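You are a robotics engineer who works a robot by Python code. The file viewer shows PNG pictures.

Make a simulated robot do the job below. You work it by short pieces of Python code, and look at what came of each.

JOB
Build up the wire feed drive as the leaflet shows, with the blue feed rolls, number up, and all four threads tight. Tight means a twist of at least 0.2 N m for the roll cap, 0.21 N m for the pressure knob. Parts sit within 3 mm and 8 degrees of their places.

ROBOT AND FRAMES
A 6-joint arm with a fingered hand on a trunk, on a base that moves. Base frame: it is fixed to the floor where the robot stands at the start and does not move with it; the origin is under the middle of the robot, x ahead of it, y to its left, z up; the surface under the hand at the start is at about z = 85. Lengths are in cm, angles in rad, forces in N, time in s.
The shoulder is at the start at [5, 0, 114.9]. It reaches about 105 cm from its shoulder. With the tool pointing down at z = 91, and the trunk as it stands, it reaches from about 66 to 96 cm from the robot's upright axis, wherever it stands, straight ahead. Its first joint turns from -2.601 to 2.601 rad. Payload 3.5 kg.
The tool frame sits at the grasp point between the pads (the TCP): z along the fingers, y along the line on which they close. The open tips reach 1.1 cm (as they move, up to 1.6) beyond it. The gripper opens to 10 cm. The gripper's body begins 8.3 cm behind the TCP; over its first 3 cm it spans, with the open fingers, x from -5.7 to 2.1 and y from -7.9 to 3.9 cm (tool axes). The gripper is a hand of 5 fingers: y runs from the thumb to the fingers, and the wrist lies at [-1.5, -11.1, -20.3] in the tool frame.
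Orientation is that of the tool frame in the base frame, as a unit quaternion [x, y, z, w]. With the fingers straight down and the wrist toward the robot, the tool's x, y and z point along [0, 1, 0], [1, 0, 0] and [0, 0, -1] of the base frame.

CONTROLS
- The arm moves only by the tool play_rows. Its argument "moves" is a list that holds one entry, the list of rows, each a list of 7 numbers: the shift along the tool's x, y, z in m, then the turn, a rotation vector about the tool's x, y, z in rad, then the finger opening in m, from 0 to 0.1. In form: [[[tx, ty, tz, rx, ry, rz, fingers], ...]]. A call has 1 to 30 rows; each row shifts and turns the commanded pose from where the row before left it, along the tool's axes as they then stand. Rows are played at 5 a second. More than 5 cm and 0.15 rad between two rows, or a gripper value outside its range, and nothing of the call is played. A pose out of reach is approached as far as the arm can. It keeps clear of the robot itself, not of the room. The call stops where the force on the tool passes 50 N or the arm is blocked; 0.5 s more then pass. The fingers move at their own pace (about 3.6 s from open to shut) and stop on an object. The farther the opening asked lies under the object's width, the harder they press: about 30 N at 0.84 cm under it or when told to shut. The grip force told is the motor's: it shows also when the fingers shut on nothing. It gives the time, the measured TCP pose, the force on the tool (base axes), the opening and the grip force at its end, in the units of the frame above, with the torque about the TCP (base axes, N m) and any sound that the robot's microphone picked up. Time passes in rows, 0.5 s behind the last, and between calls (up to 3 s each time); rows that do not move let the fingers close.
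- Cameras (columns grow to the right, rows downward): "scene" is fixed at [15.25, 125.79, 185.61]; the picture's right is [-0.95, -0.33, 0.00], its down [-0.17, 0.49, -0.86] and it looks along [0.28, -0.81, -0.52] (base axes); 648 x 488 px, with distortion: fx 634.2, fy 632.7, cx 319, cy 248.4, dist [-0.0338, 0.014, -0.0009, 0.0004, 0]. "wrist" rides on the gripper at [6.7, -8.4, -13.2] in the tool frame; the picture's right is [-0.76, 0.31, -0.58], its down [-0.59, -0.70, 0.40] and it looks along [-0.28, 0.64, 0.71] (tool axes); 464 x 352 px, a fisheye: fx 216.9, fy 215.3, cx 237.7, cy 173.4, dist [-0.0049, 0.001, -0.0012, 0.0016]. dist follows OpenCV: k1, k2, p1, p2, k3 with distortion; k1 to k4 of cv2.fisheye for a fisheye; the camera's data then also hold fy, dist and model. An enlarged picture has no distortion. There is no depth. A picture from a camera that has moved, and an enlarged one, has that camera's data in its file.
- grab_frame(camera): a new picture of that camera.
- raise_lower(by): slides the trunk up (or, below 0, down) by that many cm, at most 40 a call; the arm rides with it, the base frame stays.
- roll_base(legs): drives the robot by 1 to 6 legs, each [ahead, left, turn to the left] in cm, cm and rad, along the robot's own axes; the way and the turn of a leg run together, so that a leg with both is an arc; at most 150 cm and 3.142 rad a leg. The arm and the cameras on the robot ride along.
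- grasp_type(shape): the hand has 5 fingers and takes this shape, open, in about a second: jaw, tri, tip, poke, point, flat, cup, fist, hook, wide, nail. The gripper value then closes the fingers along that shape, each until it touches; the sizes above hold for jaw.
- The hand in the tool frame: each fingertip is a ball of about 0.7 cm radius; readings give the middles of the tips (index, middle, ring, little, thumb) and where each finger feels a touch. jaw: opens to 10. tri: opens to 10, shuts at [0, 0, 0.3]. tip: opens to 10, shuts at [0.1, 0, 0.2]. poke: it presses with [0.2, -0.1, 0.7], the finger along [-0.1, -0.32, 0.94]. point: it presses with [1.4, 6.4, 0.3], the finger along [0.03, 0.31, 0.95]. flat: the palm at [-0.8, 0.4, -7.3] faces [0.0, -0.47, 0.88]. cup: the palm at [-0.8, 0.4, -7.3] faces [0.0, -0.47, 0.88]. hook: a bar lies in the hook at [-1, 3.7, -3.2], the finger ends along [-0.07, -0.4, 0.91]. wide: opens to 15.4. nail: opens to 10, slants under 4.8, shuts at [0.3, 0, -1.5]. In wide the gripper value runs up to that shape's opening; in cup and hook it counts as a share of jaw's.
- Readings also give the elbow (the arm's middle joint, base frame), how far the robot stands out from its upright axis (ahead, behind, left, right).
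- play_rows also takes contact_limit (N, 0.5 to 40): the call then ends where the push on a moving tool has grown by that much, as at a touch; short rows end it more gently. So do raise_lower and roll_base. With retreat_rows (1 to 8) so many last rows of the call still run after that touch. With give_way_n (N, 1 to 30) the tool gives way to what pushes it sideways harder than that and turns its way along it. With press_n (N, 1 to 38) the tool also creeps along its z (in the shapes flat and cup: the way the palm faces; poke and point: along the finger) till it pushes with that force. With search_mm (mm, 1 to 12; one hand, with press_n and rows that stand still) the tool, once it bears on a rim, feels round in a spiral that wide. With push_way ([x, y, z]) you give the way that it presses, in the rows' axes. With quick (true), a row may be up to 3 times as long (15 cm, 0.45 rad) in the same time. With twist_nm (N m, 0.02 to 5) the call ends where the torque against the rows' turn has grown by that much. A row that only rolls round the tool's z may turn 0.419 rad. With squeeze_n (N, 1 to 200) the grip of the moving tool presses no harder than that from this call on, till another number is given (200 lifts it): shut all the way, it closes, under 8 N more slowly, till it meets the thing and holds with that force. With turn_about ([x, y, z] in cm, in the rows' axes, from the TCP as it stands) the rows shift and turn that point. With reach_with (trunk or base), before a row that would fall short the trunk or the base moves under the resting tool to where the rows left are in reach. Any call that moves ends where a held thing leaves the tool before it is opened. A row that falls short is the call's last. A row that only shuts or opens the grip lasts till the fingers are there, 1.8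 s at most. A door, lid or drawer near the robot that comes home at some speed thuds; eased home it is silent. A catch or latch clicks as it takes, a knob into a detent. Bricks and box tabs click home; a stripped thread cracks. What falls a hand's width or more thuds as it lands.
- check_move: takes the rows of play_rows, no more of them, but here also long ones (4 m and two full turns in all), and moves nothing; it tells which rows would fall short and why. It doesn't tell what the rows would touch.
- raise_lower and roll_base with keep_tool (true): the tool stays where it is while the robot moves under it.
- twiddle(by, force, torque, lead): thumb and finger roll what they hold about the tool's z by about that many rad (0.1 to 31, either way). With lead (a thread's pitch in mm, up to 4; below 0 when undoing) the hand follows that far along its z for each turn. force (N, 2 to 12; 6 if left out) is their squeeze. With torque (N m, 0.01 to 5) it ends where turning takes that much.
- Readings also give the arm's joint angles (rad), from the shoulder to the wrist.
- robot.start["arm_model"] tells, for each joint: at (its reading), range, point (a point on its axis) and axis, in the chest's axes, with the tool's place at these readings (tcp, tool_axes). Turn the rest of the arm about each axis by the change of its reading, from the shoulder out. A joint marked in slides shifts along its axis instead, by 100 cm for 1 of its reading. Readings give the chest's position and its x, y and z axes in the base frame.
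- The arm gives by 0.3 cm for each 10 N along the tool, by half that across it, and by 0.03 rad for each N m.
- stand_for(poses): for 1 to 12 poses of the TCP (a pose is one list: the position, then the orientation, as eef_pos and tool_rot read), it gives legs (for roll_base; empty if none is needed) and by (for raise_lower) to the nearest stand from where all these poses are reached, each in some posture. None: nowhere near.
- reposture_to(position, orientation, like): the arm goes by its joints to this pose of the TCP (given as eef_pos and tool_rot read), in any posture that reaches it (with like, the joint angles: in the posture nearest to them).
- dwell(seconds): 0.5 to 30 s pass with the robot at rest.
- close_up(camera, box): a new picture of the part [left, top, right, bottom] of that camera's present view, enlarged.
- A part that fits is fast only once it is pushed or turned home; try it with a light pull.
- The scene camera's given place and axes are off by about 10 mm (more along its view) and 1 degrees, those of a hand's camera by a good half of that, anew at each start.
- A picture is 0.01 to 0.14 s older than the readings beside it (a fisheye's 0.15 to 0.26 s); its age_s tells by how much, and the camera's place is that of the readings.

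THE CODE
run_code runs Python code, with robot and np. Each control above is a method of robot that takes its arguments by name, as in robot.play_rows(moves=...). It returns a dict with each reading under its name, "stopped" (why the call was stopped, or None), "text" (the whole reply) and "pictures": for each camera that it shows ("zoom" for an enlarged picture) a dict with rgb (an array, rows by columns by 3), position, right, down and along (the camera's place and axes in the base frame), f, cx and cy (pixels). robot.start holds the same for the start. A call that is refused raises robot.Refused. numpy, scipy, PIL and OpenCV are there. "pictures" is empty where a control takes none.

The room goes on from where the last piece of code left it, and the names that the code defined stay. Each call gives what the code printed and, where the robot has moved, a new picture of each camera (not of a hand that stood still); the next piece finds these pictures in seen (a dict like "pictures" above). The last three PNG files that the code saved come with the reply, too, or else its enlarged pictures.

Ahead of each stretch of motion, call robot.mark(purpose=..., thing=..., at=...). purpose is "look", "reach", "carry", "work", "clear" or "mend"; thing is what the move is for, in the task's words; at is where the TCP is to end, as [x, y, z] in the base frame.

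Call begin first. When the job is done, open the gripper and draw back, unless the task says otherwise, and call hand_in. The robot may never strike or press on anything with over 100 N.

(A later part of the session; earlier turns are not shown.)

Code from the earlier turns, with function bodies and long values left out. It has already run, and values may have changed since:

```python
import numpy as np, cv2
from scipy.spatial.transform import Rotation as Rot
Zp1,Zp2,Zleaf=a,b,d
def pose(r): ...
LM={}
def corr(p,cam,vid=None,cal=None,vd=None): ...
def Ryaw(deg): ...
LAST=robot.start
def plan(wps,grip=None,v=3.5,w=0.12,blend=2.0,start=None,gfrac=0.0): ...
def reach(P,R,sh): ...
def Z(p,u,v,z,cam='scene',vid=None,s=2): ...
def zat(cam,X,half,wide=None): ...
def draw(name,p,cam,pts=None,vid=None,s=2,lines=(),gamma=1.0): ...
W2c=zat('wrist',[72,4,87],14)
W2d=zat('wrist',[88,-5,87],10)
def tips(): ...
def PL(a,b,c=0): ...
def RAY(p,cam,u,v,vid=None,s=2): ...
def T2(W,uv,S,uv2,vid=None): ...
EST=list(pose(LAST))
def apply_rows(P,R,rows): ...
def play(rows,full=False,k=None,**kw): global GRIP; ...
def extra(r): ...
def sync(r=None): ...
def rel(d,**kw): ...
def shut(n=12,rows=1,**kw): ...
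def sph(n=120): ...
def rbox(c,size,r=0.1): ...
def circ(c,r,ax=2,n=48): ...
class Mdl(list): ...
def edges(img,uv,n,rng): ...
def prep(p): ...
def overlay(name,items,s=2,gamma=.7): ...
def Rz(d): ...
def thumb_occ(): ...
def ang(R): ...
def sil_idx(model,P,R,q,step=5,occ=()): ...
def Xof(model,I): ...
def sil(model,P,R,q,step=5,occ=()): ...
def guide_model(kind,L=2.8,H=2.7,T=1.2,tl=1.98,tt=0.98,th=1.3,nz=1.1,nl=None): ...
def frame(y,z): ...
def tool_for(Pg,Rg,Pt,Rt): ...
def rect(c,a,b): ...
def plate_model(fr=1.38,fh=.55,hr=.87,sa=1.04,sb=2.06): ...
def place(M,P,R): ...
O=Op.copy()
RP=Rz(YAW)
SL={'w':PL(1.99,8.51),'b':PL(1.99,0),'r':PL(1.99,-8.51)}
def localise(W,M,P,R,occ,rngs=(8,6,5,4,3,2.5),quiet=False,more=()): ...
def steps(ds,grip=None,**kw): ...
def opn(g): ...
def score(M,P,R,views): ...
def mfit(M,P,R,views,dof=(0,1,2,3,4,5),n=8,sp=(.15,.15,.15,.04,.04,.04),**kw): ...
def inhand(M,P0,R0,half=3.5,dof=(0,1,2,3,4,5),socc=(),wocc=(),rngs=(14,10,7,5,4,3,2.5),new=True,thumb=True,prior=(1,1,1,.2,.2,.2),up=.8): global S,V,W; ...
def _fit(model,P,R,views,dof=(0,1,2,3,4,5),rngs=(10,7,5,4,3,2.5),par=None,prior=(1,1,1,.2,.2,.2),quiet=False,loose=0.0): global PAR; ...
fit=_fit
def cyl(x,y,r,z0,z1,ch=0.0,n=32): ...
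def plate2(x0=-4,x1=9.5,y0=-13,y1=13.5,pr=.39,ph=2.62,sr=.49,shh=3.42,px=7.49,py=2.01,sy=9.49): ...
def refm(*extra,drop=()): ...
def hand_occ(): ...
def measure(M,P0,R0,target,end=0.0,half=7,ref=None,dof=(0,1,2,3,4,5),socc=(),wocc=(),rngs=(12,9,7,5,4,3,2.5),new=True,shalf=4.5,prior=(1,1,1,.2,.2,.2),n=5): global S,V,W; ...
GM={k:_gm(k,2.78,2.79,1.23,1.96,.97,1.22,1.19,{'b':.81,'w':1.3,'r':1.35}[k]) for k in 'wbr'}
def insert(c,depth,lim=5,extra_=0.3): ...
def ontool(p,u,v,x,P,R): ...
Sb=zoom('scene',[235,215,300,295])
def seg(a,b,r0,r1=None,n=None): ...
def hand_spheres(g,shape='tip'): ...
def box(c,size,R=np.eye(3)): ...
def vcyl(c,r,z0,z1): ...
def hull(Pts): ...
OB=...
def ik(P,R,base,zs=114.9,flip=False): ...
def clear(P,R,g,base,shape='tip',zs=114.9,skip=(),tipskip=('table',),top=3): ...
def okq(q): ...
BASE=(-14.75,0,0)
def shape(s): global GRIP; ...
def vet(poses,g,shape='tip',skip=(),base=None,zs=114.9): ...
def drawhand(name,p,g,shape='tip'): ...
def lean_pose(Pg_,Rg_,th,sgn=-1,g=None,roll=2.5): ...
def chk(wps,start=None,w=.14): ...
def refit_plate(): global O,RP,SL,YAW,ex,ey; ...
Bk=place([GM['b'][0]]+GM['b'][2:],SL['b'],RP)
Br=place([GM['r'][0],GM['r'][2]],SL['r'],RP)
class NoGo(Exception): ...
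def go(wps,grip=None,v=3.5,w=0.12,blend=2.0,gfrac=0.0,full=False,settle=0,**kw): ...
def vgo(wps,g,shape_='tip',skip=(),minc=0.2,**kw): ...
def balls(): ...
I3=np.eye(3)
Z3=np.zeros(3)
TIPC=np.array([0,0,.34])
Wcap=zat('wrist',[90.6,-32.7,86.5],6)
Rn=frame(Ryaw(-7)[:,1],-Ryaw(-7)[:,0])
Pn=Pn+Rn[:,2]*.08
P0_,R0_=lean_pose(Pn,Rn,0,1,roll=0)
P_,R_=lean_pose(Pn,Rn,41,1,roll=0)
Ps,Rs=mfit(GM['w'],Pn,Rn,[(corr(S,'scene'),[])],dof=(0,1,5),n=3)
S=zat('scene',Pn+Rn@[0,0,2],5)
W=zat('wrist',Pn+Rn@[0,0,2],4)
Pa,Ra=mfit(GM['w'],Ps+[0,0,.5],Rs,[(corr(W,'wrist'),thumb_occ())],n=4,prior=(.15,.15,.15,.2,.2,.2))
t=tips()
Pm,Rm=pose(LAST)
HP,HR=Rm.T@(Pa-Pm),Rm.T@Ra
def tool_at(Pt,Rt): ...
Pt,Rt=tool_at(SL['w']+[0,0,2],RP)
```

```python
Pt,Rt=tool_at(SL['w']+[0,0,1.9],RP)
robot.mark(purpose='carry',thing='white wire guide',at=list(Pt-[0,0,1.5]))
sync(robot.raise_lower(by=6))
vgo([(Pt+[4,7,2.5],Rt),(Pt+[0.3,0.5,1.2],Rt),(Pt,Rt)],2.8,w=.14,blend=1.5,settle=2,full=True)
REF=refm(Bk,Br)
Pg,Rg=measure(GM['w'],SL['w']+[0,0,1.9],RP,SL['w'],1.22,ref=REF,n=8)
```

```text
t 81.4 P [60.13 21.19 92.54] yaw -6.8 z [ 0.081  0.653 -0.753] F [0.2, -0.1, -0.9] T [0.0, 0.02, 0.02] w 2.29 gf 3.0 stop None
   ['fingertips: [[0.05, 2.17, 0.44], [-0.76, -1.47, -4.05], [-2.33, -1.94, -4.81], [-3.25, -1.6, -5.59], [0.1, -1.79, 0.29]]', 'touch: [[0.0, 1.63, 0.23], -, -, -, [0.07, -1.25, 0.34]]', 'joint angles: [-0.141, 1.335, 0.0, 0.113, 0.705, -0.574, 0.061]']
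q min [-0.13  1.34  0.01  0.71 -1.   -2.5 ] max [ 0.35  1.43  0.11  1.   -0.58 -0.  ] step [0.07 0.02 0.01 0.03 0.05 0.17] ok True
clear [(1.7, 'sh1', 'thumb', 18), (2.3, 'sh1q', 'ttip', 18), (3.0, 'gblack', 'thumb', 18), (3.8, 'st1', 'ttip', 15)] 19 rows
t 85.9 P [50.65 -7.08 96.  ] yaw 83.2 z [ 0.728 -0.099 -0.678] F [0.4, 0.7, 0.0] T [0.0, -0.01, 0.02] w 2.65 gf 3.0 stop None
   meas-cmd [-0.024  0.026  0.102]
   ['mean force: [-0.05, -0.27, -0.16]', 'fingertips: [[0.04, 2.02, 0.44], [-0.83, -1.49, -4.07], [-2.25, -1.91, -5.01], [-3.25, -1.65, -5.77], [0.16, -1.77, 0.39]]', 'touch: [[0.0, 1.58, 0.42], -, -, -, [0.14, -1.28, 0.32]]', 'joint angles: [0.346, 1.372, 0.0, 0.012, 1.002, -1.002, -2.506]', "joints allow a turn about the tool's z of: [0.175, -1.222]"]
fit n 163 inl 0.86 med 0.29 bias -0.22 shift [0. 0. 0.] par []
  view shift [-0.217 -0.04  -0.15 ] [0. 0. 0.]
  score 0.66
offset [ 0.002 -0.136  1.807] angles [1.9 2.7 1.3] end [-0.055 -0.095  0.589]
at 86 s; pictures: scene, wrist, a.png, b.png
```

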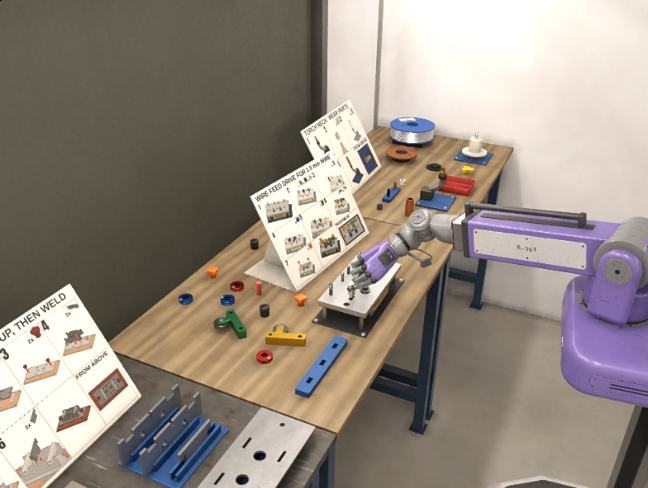

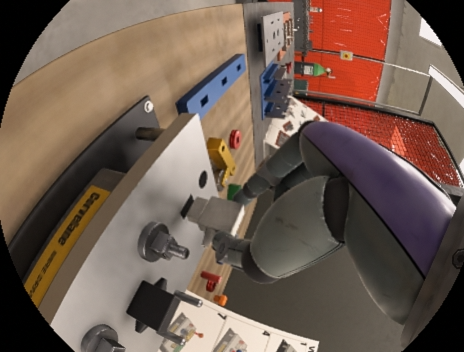

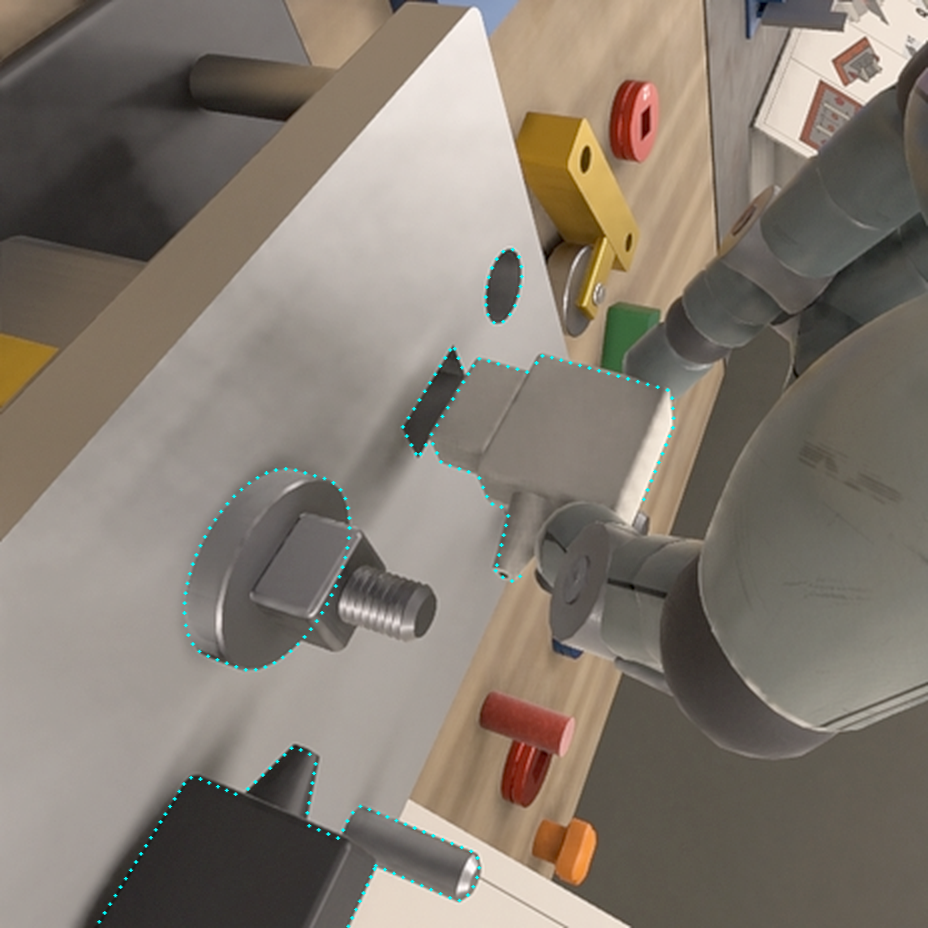

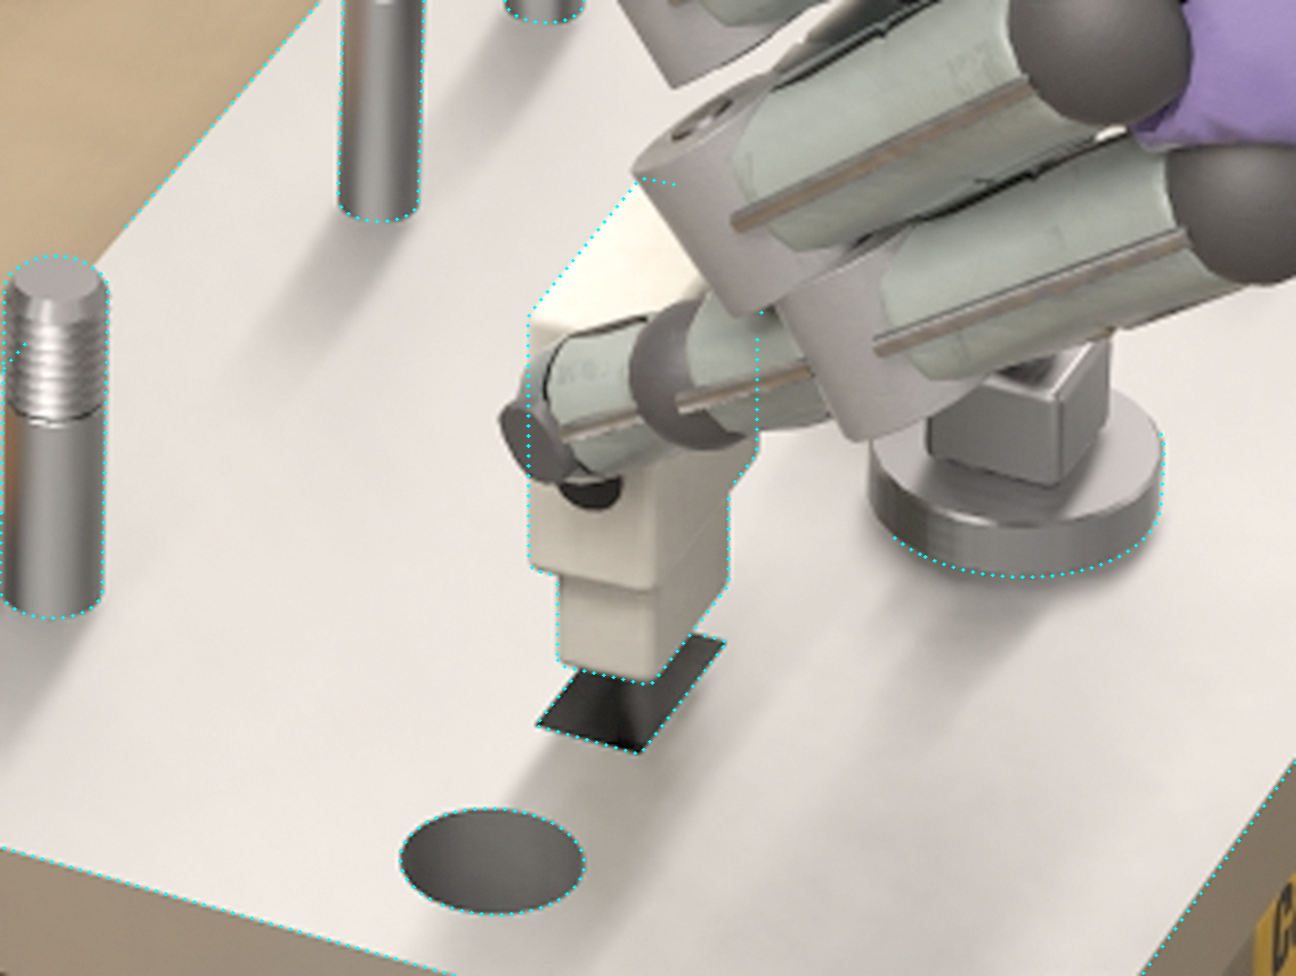

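```python
go([tool_for(Pg,Rg,SL['w']+[0,0,1.40],RP)],v=.3,w=.04,k=0,settle=2)
so=[[(490,400),(630,160),(1296,0),(1296,300),(860,450),(540,490)]]
Pg,Rg=measure(GM['w'],SL['w']+[0,0,1.40],RP,SL['w'],1.22,ref=REF,socc=so)
c=SL['w']-(Pg-1.22*Rg[:,2])
print(clear(EST[0]-[0,0,1.4],EST[1],2.4,BASE,zs=120.9))
if np.hypot(*c[:2])<.13 and abs(ang(Rg)).max()<2.2:
    z0=EST[0][2];insert(c,Pg[2]-O[2],lim=2.5,extra_=0.0);print('went',z0-LAST['eef_pos'][2],'of',Pg[2]-O[2])
    Pg,Rg=measure([GM['w'][0],GM['w'][2]],Pg+c*[1,1,0]-[0,0,z0-LAST['eef_pos'][2]],RP,SL['w'],1.22,ref=REF)
```

```text
t 87.4 P [50.8  -6.82 95.48] yaw 82.1 z [ 0.75  -0.135 -0.647] F [-0.3, -0.6, 0.0] T [0.01, 0.04, -0.03] w 2.65 gf 3.0 stop None
   meas-cmd [ 0.226  0.031 -0.017]
fit n 168 inl 0.86 med 0.27 bias -0.03 shift [0. 0. 0.] par []
  view shift [-0.115 -0.025 -0.082] [0.001 0.001 0.001]
  score 0.81
offset [0.103 0.089 1.357] angles [-0.1  0.1 -0.1] end [0.101 0.087 0.137]
[(0.4, 'sh1', 'thumb'), (1.1, 'sh1q', 'thumb'), (1.5, 'plate', 'itip')]
at 87 s; pictures: scene, wrist, a.png, b.png
```

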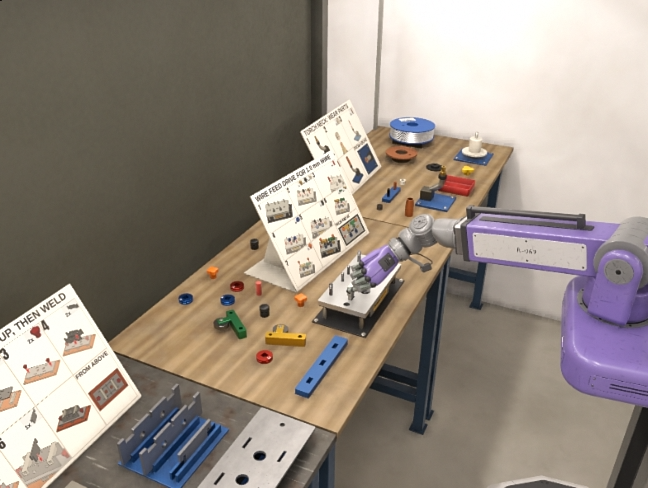

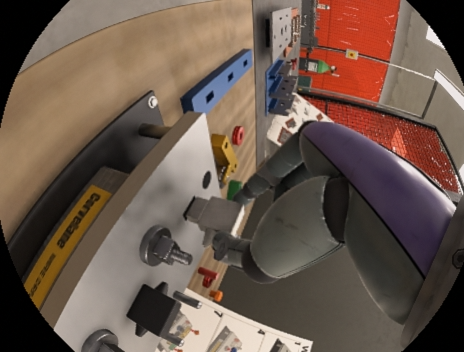

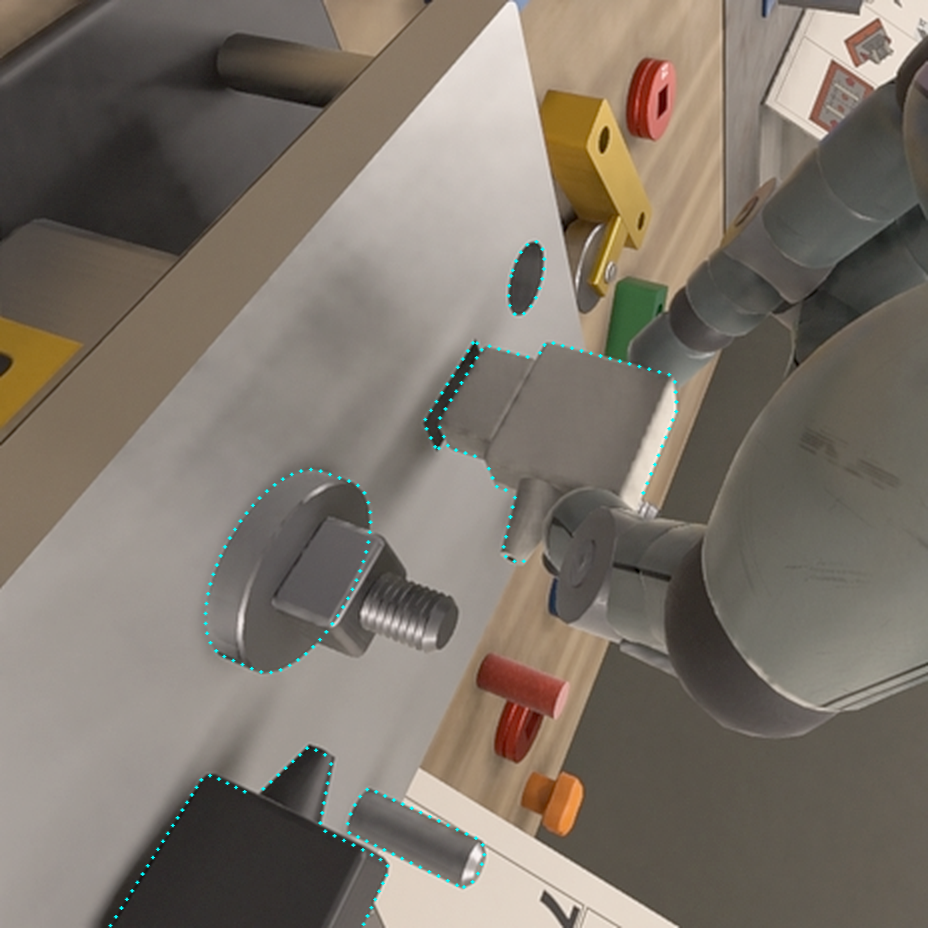

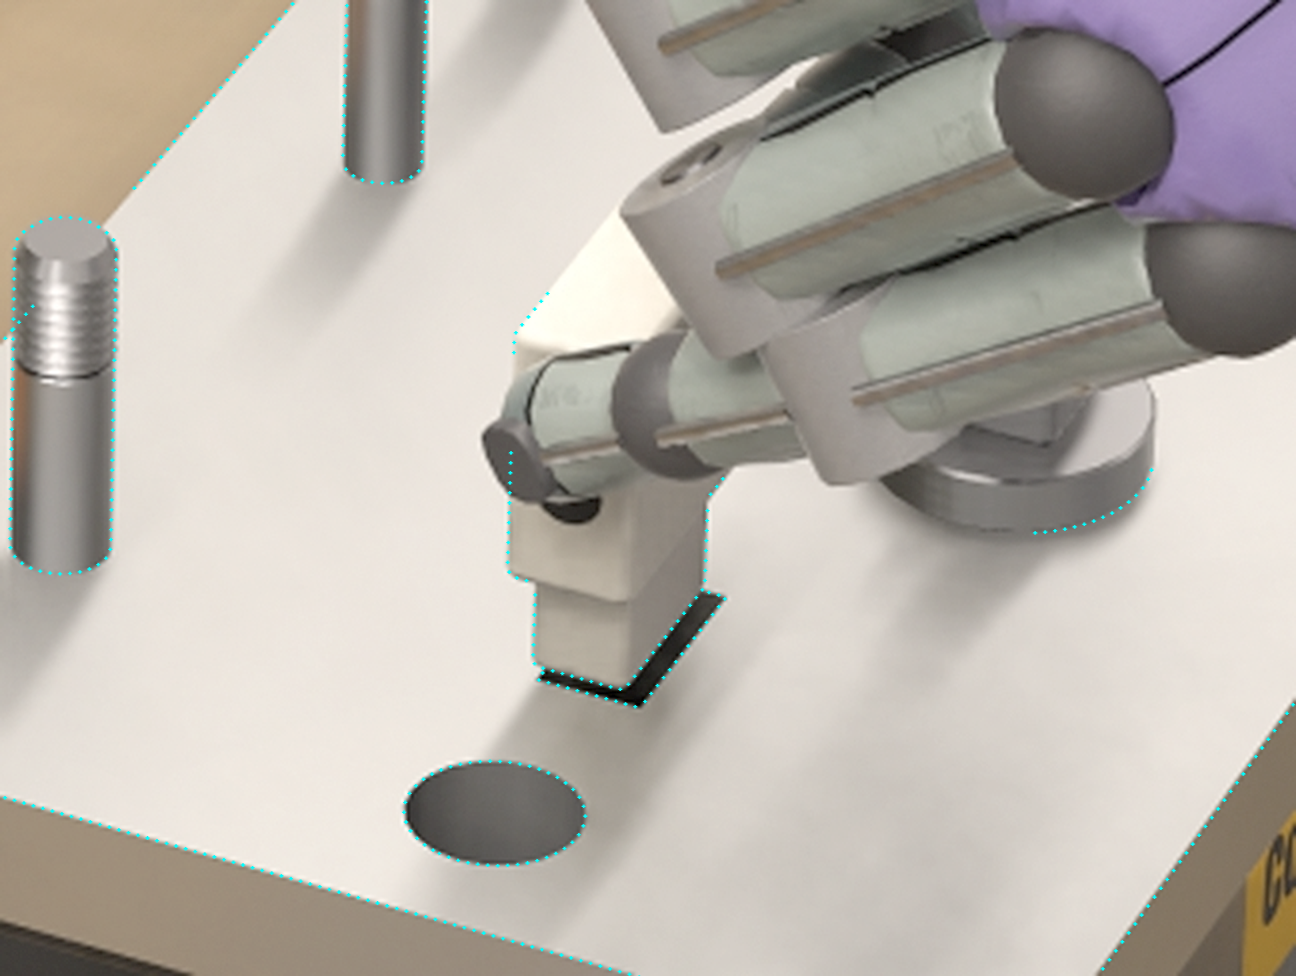

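```python
z0=EST[0][2];insert(c,Pg[2]-O[2],lim=2.5,extra_=0.1);print('went',z0-LAST['eef_pos'][2],'of',Pg[2]-O[2])
Pg,Rg=measure([GM['w'][0],GM['w'][2]],Pg+c*[1,1,0]-[0,0,min(z0-LAST['eef_pos'][2],Pg[2]-O[2])],RP,SL['w'],1.22,ref=REF)
```

```text
t 87.7 P [50.8  -6.81 95.48] yaw 82.1 z [ 0.75  -0.135 -0.647] F [-0.3, 0.2, -0.8] T [0.01, 0.0, -0.01] w 2.65 gf 2.8 stop None
   meas-cmd [0.326 0.107 1.44 ]
   ['fingertips: [[0.04, 2.02, 0.44], [-0.83, -1.49, -4.07], [-2.25, -1.91, -5.01], [-3.25, -1.65, -5.77], [0.16, -1.77, 0.39]]', 'touch: [[0.04, 1.58, 0.43], -, -, -, [0.08, -1.23, 0.27]]', 'joint angles: [0.33, 1.353, 0.0, 0.003, 1.014, -0.935, -2.55]', 'out of reach, approached as far as the arm can: row 1 (row 1: joint 3 at its end (1 is at the shoulder); short by 0.3 cm and 0.0 rad)', "joints allow a turn about the tool's z of: [0.0, -1.396]"]
went 0.016868658912727597 of 1.3573061584072121
fit n 173 inl 0.86 med 0.28 bias -0.22 shift [0. 0. 0.] par []
  view shift [-0.117 -0.019 -0.09 ] [0.    0.001 0.001]
  score 0.64
offset [0.03  0.059 1.367] angles [0.1 1.7 0.5] end [-0.005  0.061  0.148]
at 88 s; pictures: scene, wrist, a.png, b.png
```

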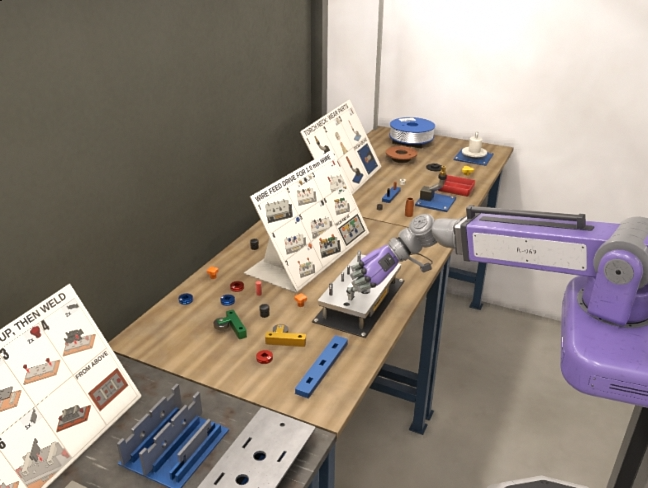

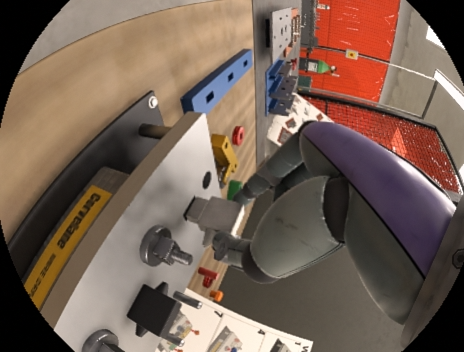

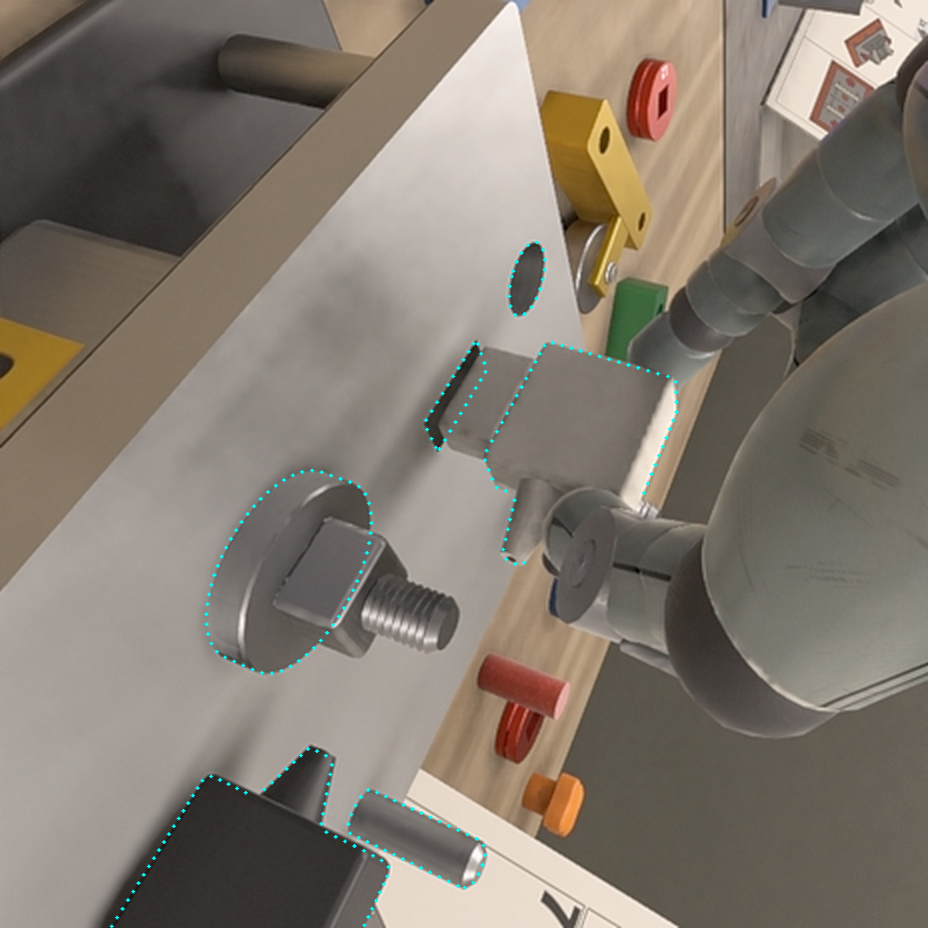

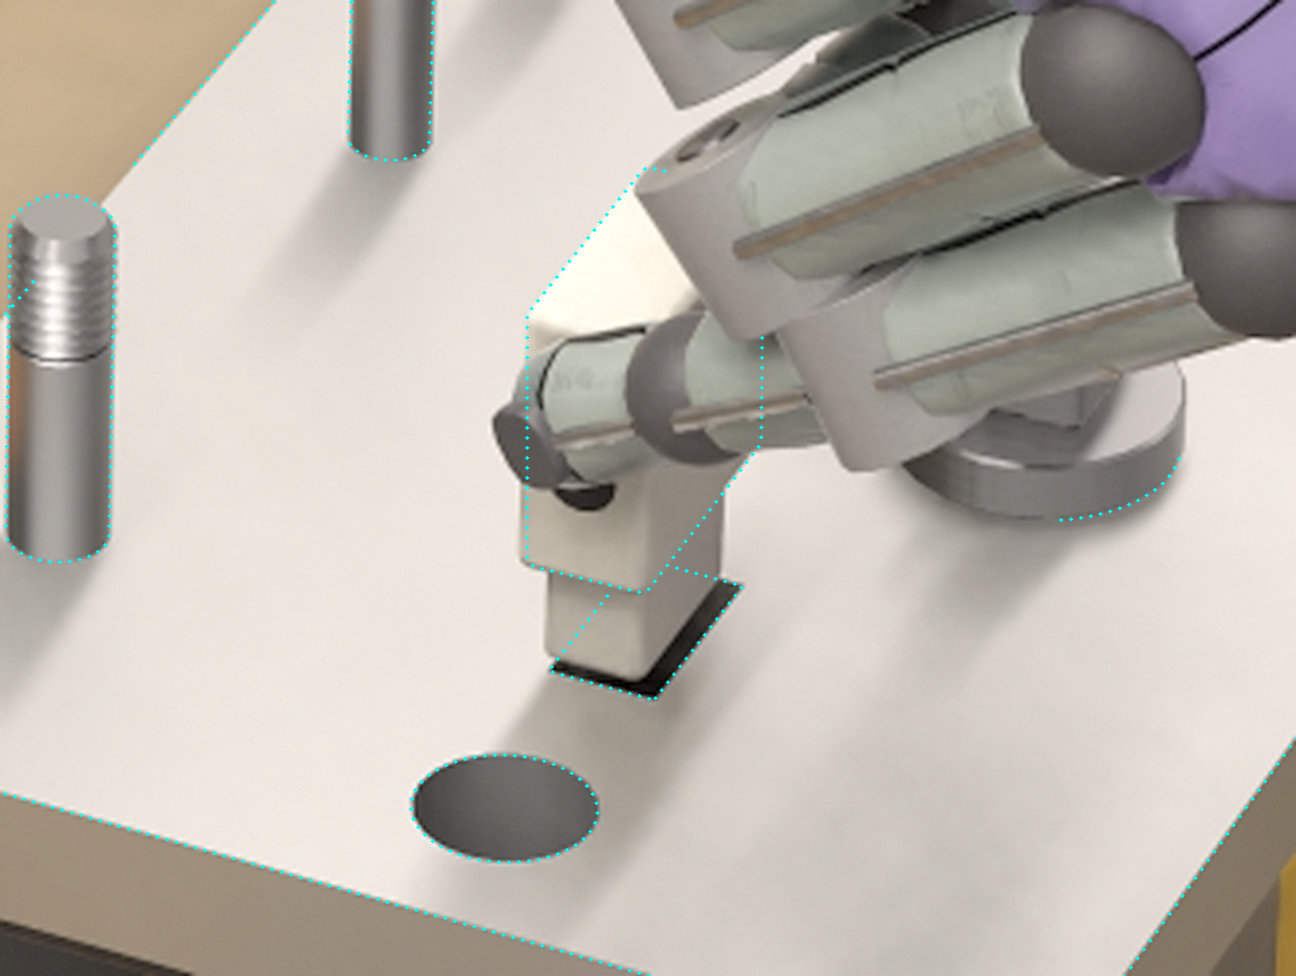

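```python
Pg,Rg=measure(GM['w'],SL['w']+[0.1,0.08,1.36],RP,SL['w'],1.22,ref=REF,socc=so,new=False)
Rt=RP@Rot.from_euler('y',1.7,degrees=True).as_matrix()
go([tool_for(Pg,Rg,SL['w']+[0,0,.15]+1.22*Rt[:,2],Rt)],v=.3,w=.04,k=0,settle=2,full=True)
Pg,Rg=measure(GM['w'],SL['w']+[0,0,1.38],Rt,SL['w'],1.22,ref=REF,socc=so)
c=SL['w']-(Pg-1.22*Rg[:,2])
if np.hypot(*c[:2])<.13:
    z0=EST[0][2];insert(c,Pg[2]-O[2],lim=2.5,extra_=0.1);print('went',z0-LAST['eef_pos'][2],'of',Pg[2]-O[2])
    Pg,Rg=measure([GM['w'][0],GM['w'][2]],Pg+c*[1,1,0]-[0,0,min(z0-LAST['eef_pos'][2],Pg[2]-O[2])],RP,SL['w'],1.22,ref=REF)
```

```text
fit n 170 inl 0.85 med 0.28 bias -0.22 shift [0. 0. 0.] par []
  view shift [-0.119 -0.019 -0.089] [0.    0.001 0.001]
  score 0.85
offset [0.094 0.083 1.354] angles [-0.1  0.1 -0.2] end [0.092 0.08  0.134]
t 88.8 P [50.76 -6.96 95.4 ] yaw 82.2 z [ 0.733 -0.13  -0.668] F [-0.1, -0.4, 0.9] T [-0.02, -0.04, 0.0] w 2.65 gf 2.5 stop None
   meas-cmd [-0.045 -0.059 -0.11 ]
   ['mean force: [-0.16, -0.21, -0.39]', 'fingertips: [[0.04, 2.02, 0.44], [-0.83, -1.49, -4.07], [-2.25, -1.91, -5.01], [-3.25, -1.65, -5.77], [0.16, -1.77, 0.39]]', 'touch: [[0.03, 1.61, 0.43], -, -, -, [0.17, -1.18, 0.34]]', 'joint angles: [0.33, 1.363, 0.0, 0.007, 0.988, -0.955, -2.513]', "joints allow a turn about the tool's z of: [0.0, -1.396]"]
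fit n 168 inl 0.83 med 0.29 bias -0.2 shift [0. 0. 0.] par []
  view shift [-0.06   0.007 -0.031] [-0.     0.001  0.002]
  score 0.86
offset [ 0.072 -0.024  1.347] angles [ 0.3  1.4 -0.2] end [ 0.041 -0.018  0.127]
t 91.5 P [50.81 -7.06 94.17] yaw 82.2 z [ 0.735 -0.131 -0.666] F [-0.2, -0.5, 2.3] T [0.02, 0.03, -0.03] w 2.68 gf 2.8 stop None
   meas-cmd [ 0.04  -0.179  0.107]
   ['fingertips: [[-0.03, 2.27, 0.44], [-0.81, -1.4, -4.13], [-2.25, -1.91, -5.01], [-3.17, -1.74, -5.62], [0.11, -1.7, 0.26]]', 'touch: [[-0.04, 1.72, 0.52], -, -, -, [0.15, -1.31, 0.42]]', 'joint angles: [0.33, 1.333, 0.0, 0.01, 1.005, -0.939, -2.543]', "joints allow a turn about the tool's z of: [0.175, -1.396]"]
went 1.3395537297010378 of 1.3467375305471023
fit n 130 inl 0.86 med 0.33 bias -0.17 shift [0. 0. 0.] par []
  view shift [-0.167  0.057 -0.031] [-0.     0.001  0.001]
  score 0.57
offset [-0.012 -0.009  0.032] angles [-0.1  1.8 -0.2] end [-0.049 -0.011 -1.188]
at 92 s; pictures: scene, wrist, a.png, b.png
```

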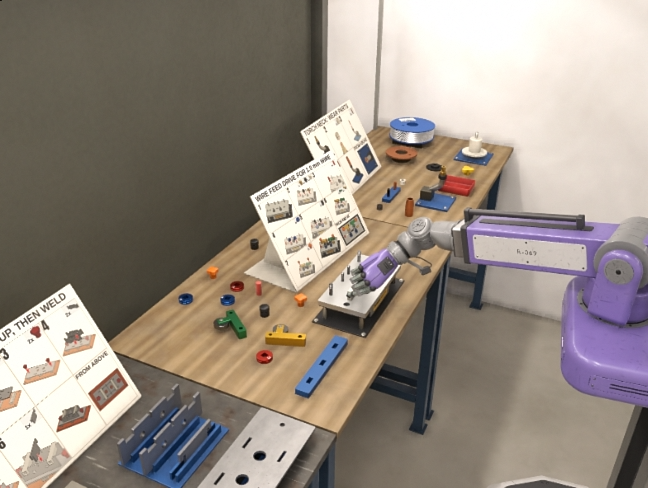

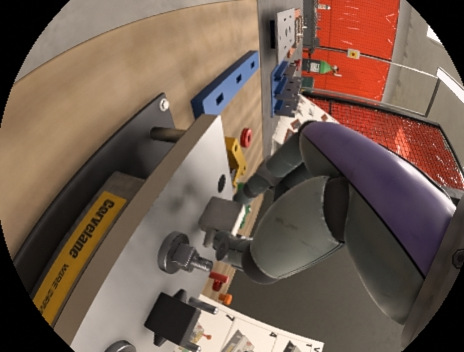

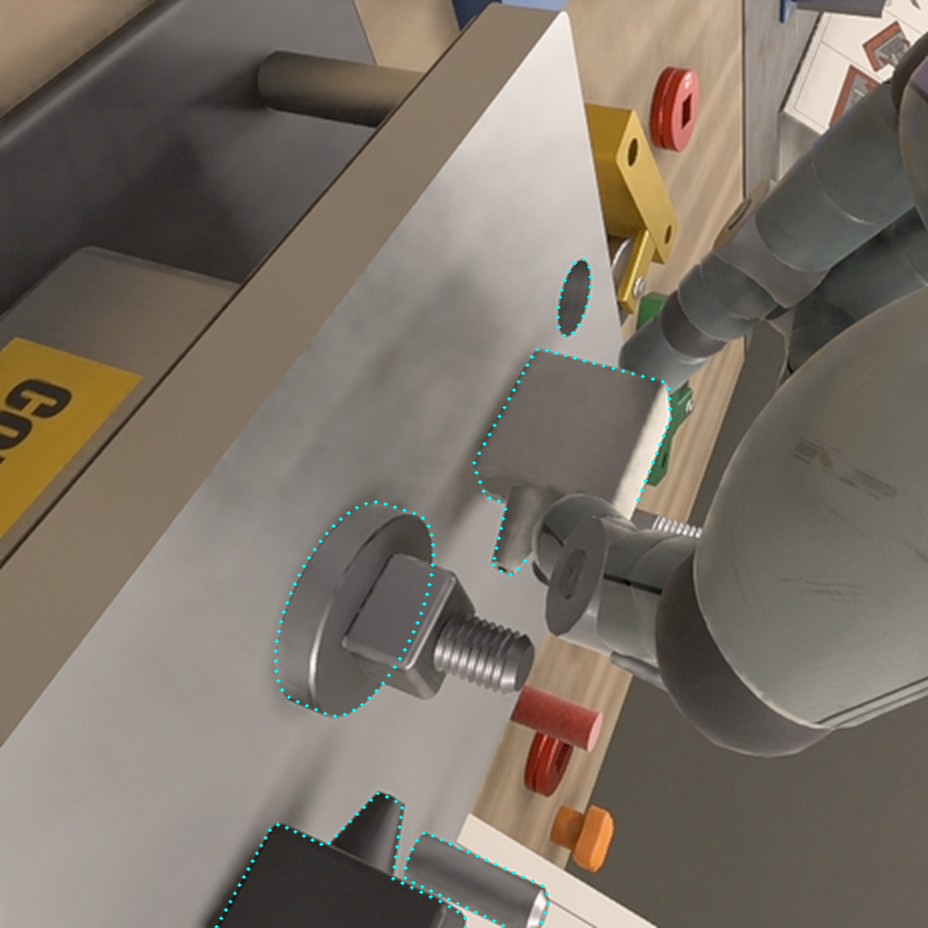

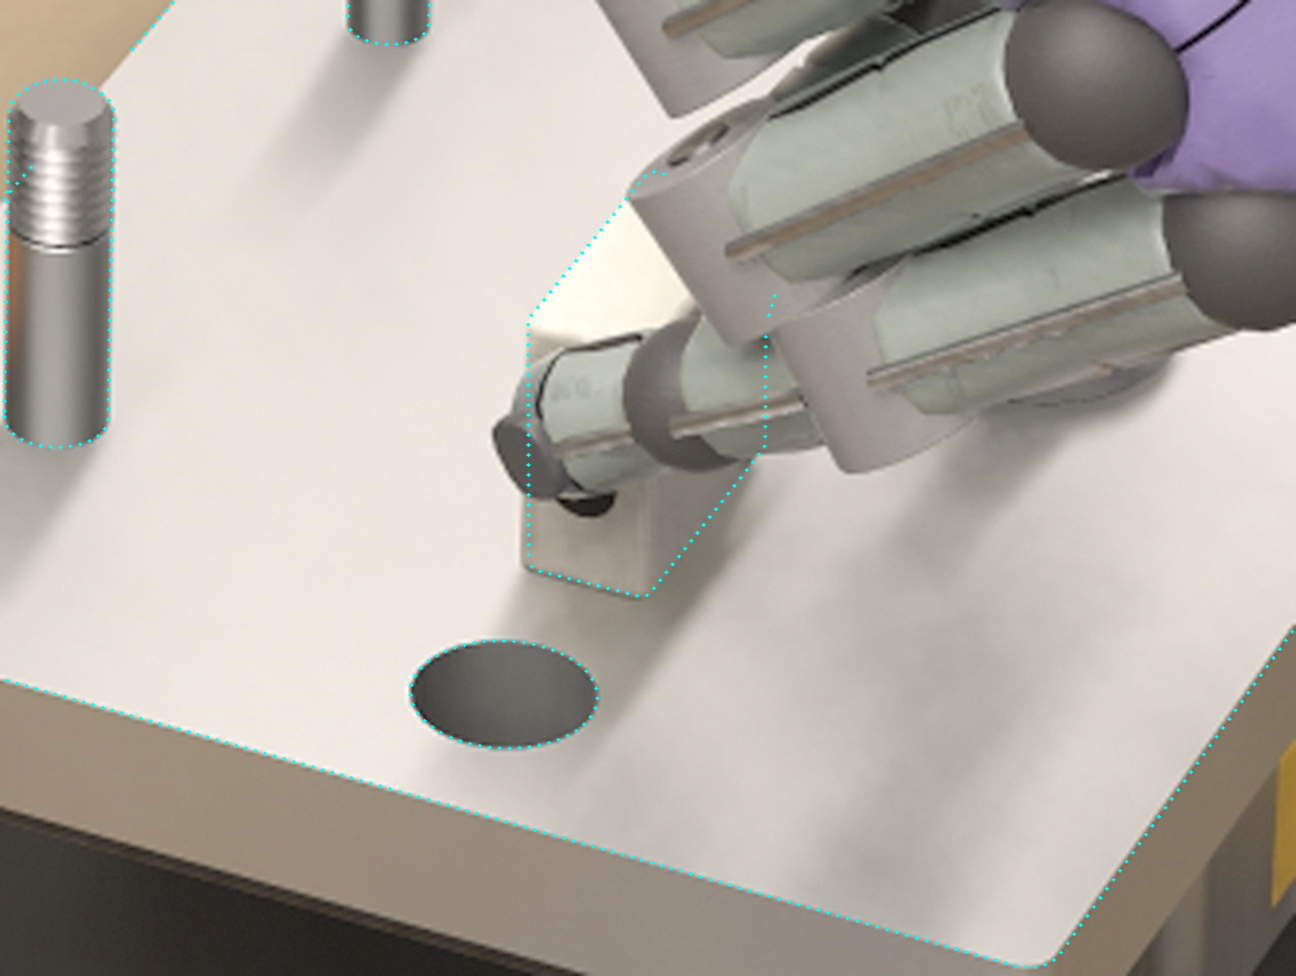

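```python
Bw=place([GM['w'][0],GM['w'][2]],SL['w'],RP);REF=refm(Bk,Br,Bw);OB['gwhite']=box(SL['w']+[0,0,1.4],[1.3,2.9,2.8],RP)
ZT=85.05
def pin_model(r=.77,h=3.95): return [cyl(0,0,r,0,h,.03,n=48)]
VV=[(corr(Zp1,'scene'),[]),(corr(W2d,'wrist','w2'),[])]
Ppin,_=fit(pin_model,[*LM['pint'][:2],ZT],I3,VV,dof=(0,1,2),par=[.77,3.95],rngs=(5,4,3,2));MPIN=pin_model(*PAR);print(Ppin)
def roll_model(r=2.0,h=1.2,a=1.3):
    M=Mdl([np.vstack([circ([0,0,0],r-.06,n=64),circ([0,0,.06],r,n=64),circ([0,0,h-.06],r,n=64),circ([0,0,h],r-.06,n=64)]),rect([0,0,h],a,a)]);M.flat=(1,);M.inner=(1,);return M
ROLL={}
for n,q in(('blue1t',[(210,551),(248,579),(194,605),(155,577)]),('blue2t',[(733,569),(790,577),(759,616),(700,605)])):
    X=np.array([Z(Zp1,u,v,86.24) for u,v in q]);d=X[0]-X[1]+X[3]-X[2];e=X[1]-X[2]+X[0]-X[3];a=(np.degrees(np.arctan2(d[1],d[0]))%90+np.degrees(np.arctan2(e[1],e[0]))%90)/2
    P_,R_=fit(roll_model,[*LM[n][:2],ZT],Rz(a),VV,dof=(0,1,2,5),par=[2,1.2,1.3],rngs=(4,3,2,1.5));ROLL[n]=(P_,R_);print(n,a,P_,np.degrees(np.arctan2(R_[1,0],R_[0,0])))
def cap_model(r1=1.2,h1=1.45,r2=1.27,h2=2.55,h3=2.8): return [cyl(0,0,r1,0,h1+.1,n=48),np.vstack([circ([0,0,h1],r2),circ([0,0,h2],r2),circ([0,0,h2+(h3-h2)*.6],r2*.8),circ([0,0,h3],r2*.3)])]
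Pc2,_=fit(cap_model,[*LM['cap2t'][:2],ZT],I3,[(corr(Zp2,'scene'),[]),(corr(W2d,'wrist','w2'),[]),(corr(W2c,'wrist','w2'),[])],dof=(0,1,2),par=[1.2,1.45,1.27,2.55,2.8],rngs=(5,4,3,2));CP=PAR.copy();print(Pc2)
Pc1,_=fit(cap_model,[*Z(Sb,488,313,87.72)[:2],ZT],I3,[(corr(Sb,'scene'),[]),(corr(Wcap,'wrist'),[])],dof=(0,1,2),par=CP,rngs=(10,7,5,4,3,2));print(Pc1)
for yw in(0,-15,-30,-45,-60): print(yw,ik(Ppin+[0,0,3.3],Ryaw(yw),BASE,120.9)[0].round(2),clear(Ppin+[0,0,3.3],Ryaw(yw),3,BASE,zs=120.9),clear(Ppin+[0,0,6],Ryaw(yw),3,BASE,zs=120.9))
print(clear(*EST,3.3,BASE,zs=120.9,skip=('gwhite',)))
```

```text
fit n 91 inl 0.91 med 0.29 bias 0.01 shift [0. 0. 0.] par [0.753 4.059]
[78.94  -9.205 85.008]
fit n 141 inl 0.98 med 0.25 bias -0.0 shift [0. 0. 0.] par [1.981 1.216 1.464]
blue1t 63.4533507720218 [96.893  0.456 85.003] 62.71986606850988
fit n 113 inl 1.0 med 0.22 bias 0.0 shift [0. 0. 0.] par [1.978 1.232 1.49 ]
blue2t 46.43668811935755 [85.67  -2.918 84.999] 50.751632956496294
fit n 105 inl 1.0 med 0.24 bias -0.01 shift [0. 0. 0.] par [1.258 1.47  1.33  2.662 2.8  ]
[73.519 -0.639 85.021]
fit n 90 inl 0.96 med 0.23 bias 0.0 shift [0. 0. 0.] par [1.271 1.574 1.348 2.495 2.812]
[ 90.8   -32.901  85.133]
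0 [ 0.14  1.41  0.31  0.12 -0.78 -0.19] [(0.5, 'leaflet', 'palm'), (0.6, 'pint', 'ttip'), (2.8, 'red1t', 'itip')] [(0.7, 'leaflet', 'palm'), (1.4, 'pint', 'ttip'), (4.7, 'red1t', 'itip')]
-15 [ 0.1   1.41  0.31 -0.14 -0.78  0.23] [(0.6, 'pint', 'ttip'), (0.9, 'leaflet', 'palm'), (2.8, 'red1t', 'itip')] [(0.8, 'leaflet', 'palm'), (1.4, 'pint', 'ttip'), (4.7, 'red1t', 'itip')]
-30 [ 0.06  1.42  0.31 -0.36 -0.85  0.62] [(0.6, 'pint', 'ttip'), (0.9, 'leaflet', 'palm'), (3.0, 'red1t', 'itip')] [(0.5, 'leaflet', 'palm'), (1.4, 'pint', 'ttip'), (4.8, 'red1t', 'itip')]
-45 [ 0.03  1.42  0.33 -0.52 -0.98  0.95] [(0.6, 'leaflet', 'ring'), (0.6, 'pint', 'ttip'), (3.3, 'red1t', 'itip')] [(0.0, 'leaflet', 'palm'), (1.4, 'pint', 'ttip'), (5.0, 'red1t', 'itip')]
-60 [ 0.    1.42  0.35 -0.61 -1.14  1.22] [(0.3, 'leaflet', 'palm'), (0.6, 'pint', 'ttip'), (3.6, 'table', 'index')] [(0.2, 'leaflet', 'palm'), (1.5, 'pint', 'ttip'), (5.3, 'red1t', 'itip')]
[(0.1, 'sh1', 'thumb'), (1.1, 'sh1q', 'thumb'), (1.5, 'plate', 'itip')]
at 92 s; pictures: none, as the robot has not moved
```

```python
def Rlean(yaw,lean,pitch=0): return Ryaw(yaw)@Rot.from_euler('y',-lean,degrees=True).as_matrix()@Rot.from_euler('x',pitch,degrees=True).as_matrix()
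ZT=85.02;ZS=120.9
Rp=Rlean(-15,15);Pp=Ppin+[0,0,3.1]-Rp@TIPC;print(Rp[:,2],ik(Pp,Rp,BASE,ZS)[0].round(2),clear(Pp,Rp,3,BASE,zs=ZS))
robot.mark(purpose='clear',thing='white wire guide',at=list(EST[0]+[2,0,4]))
opn(3.3)
robot.mark(purpose='reach',thing='red pin',at=list(Pp))
vgo([(EST[0]+[1.2,0,2.5],None),(EST[0]+[5,0,4.5],None),(Pp+[-6,3,7.5],Rp),(Pp+[-.3,.3,2.4],Rp)],3.3,skip=('gwhite','sh1'),w=.14,blend=1.5,settle=2,grip=3.0,gfrac=.5)
S=zat('scene',Ppin+[0,0,5],8);W=zat('wrist',Ppin+[0,0,3.5],4.5)
Pa,_=mfit(MPIN,Ppin,I3,[(corr(W,'wrist'),thumb_occ())],dof=(0,1,2),prior=(.2,.2,.08,1,1,1),n=4);print(Pa-Ppin)
overlay('a.png',[(corr(S,'scene'),[(MPIN,Ppin,I3,[]),(balls(),Z3,I3,[])])]);overlay('b.png',[(corr(W,'wrist'),[(MPIN,Pa,I3,[]),(balls(),Z3,I3,[])])])
S=zat('scene',PL(2,0,1),8);overlay('c.png',[(corr(S,'scene'),[(REF,O,RP,[])])])
```

```text
[-0.067 -0.25  -0.966] [ 0.03  1.41  0.32 -0.46 -0.86  0.35] [(0.6, 'pint', 'ttip'), (2.9, 'red1t', 'itip'), (3.5, 'leaflet', 'palm')]
t 92.9 P [50.75 -6.96 93.96] yaw 82.2 z [ 0.735 -0.131 -0.666] F [-0.3, 0.6, 0.3] T [0.0, 0.03, 0.01] w 2.99 gf 0.1 stop None
   meas-cmd [-0.024 -0.061 -0.114]
q min [-0.    1.36  0.01 -0.45 -0.97 -2.51] max [ 0.32  1.5   0.31  0.99 -0.55  0.34] step [0.03 0.04 0.03 0.19 0.1  0.3 ] ok True
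clear [(1.3, 'pint', 'itip', 18), (2.1, 'sh1q', 'ttip', 0), (2.5, 'gblack', 'thumb', 0), (2.5, 'plate', 'itip', 0)] 19 rows
t 97.8 P [78.91 -8.85 90.74] yaw -15.3 z [-0.066 -0.25  -0.966] F [-0.4, 0.8, 0.3] T [0.03, -0.01, 0.0] w 2.73 gf 0.0 stop None
   meas-cmd [ 0.247 -0.03  -0.097]
  score 0.57
[-0.173  0.193 -0.073]
at 98 s; pictures: scene, wrist, a.png, b.png, c.png
```

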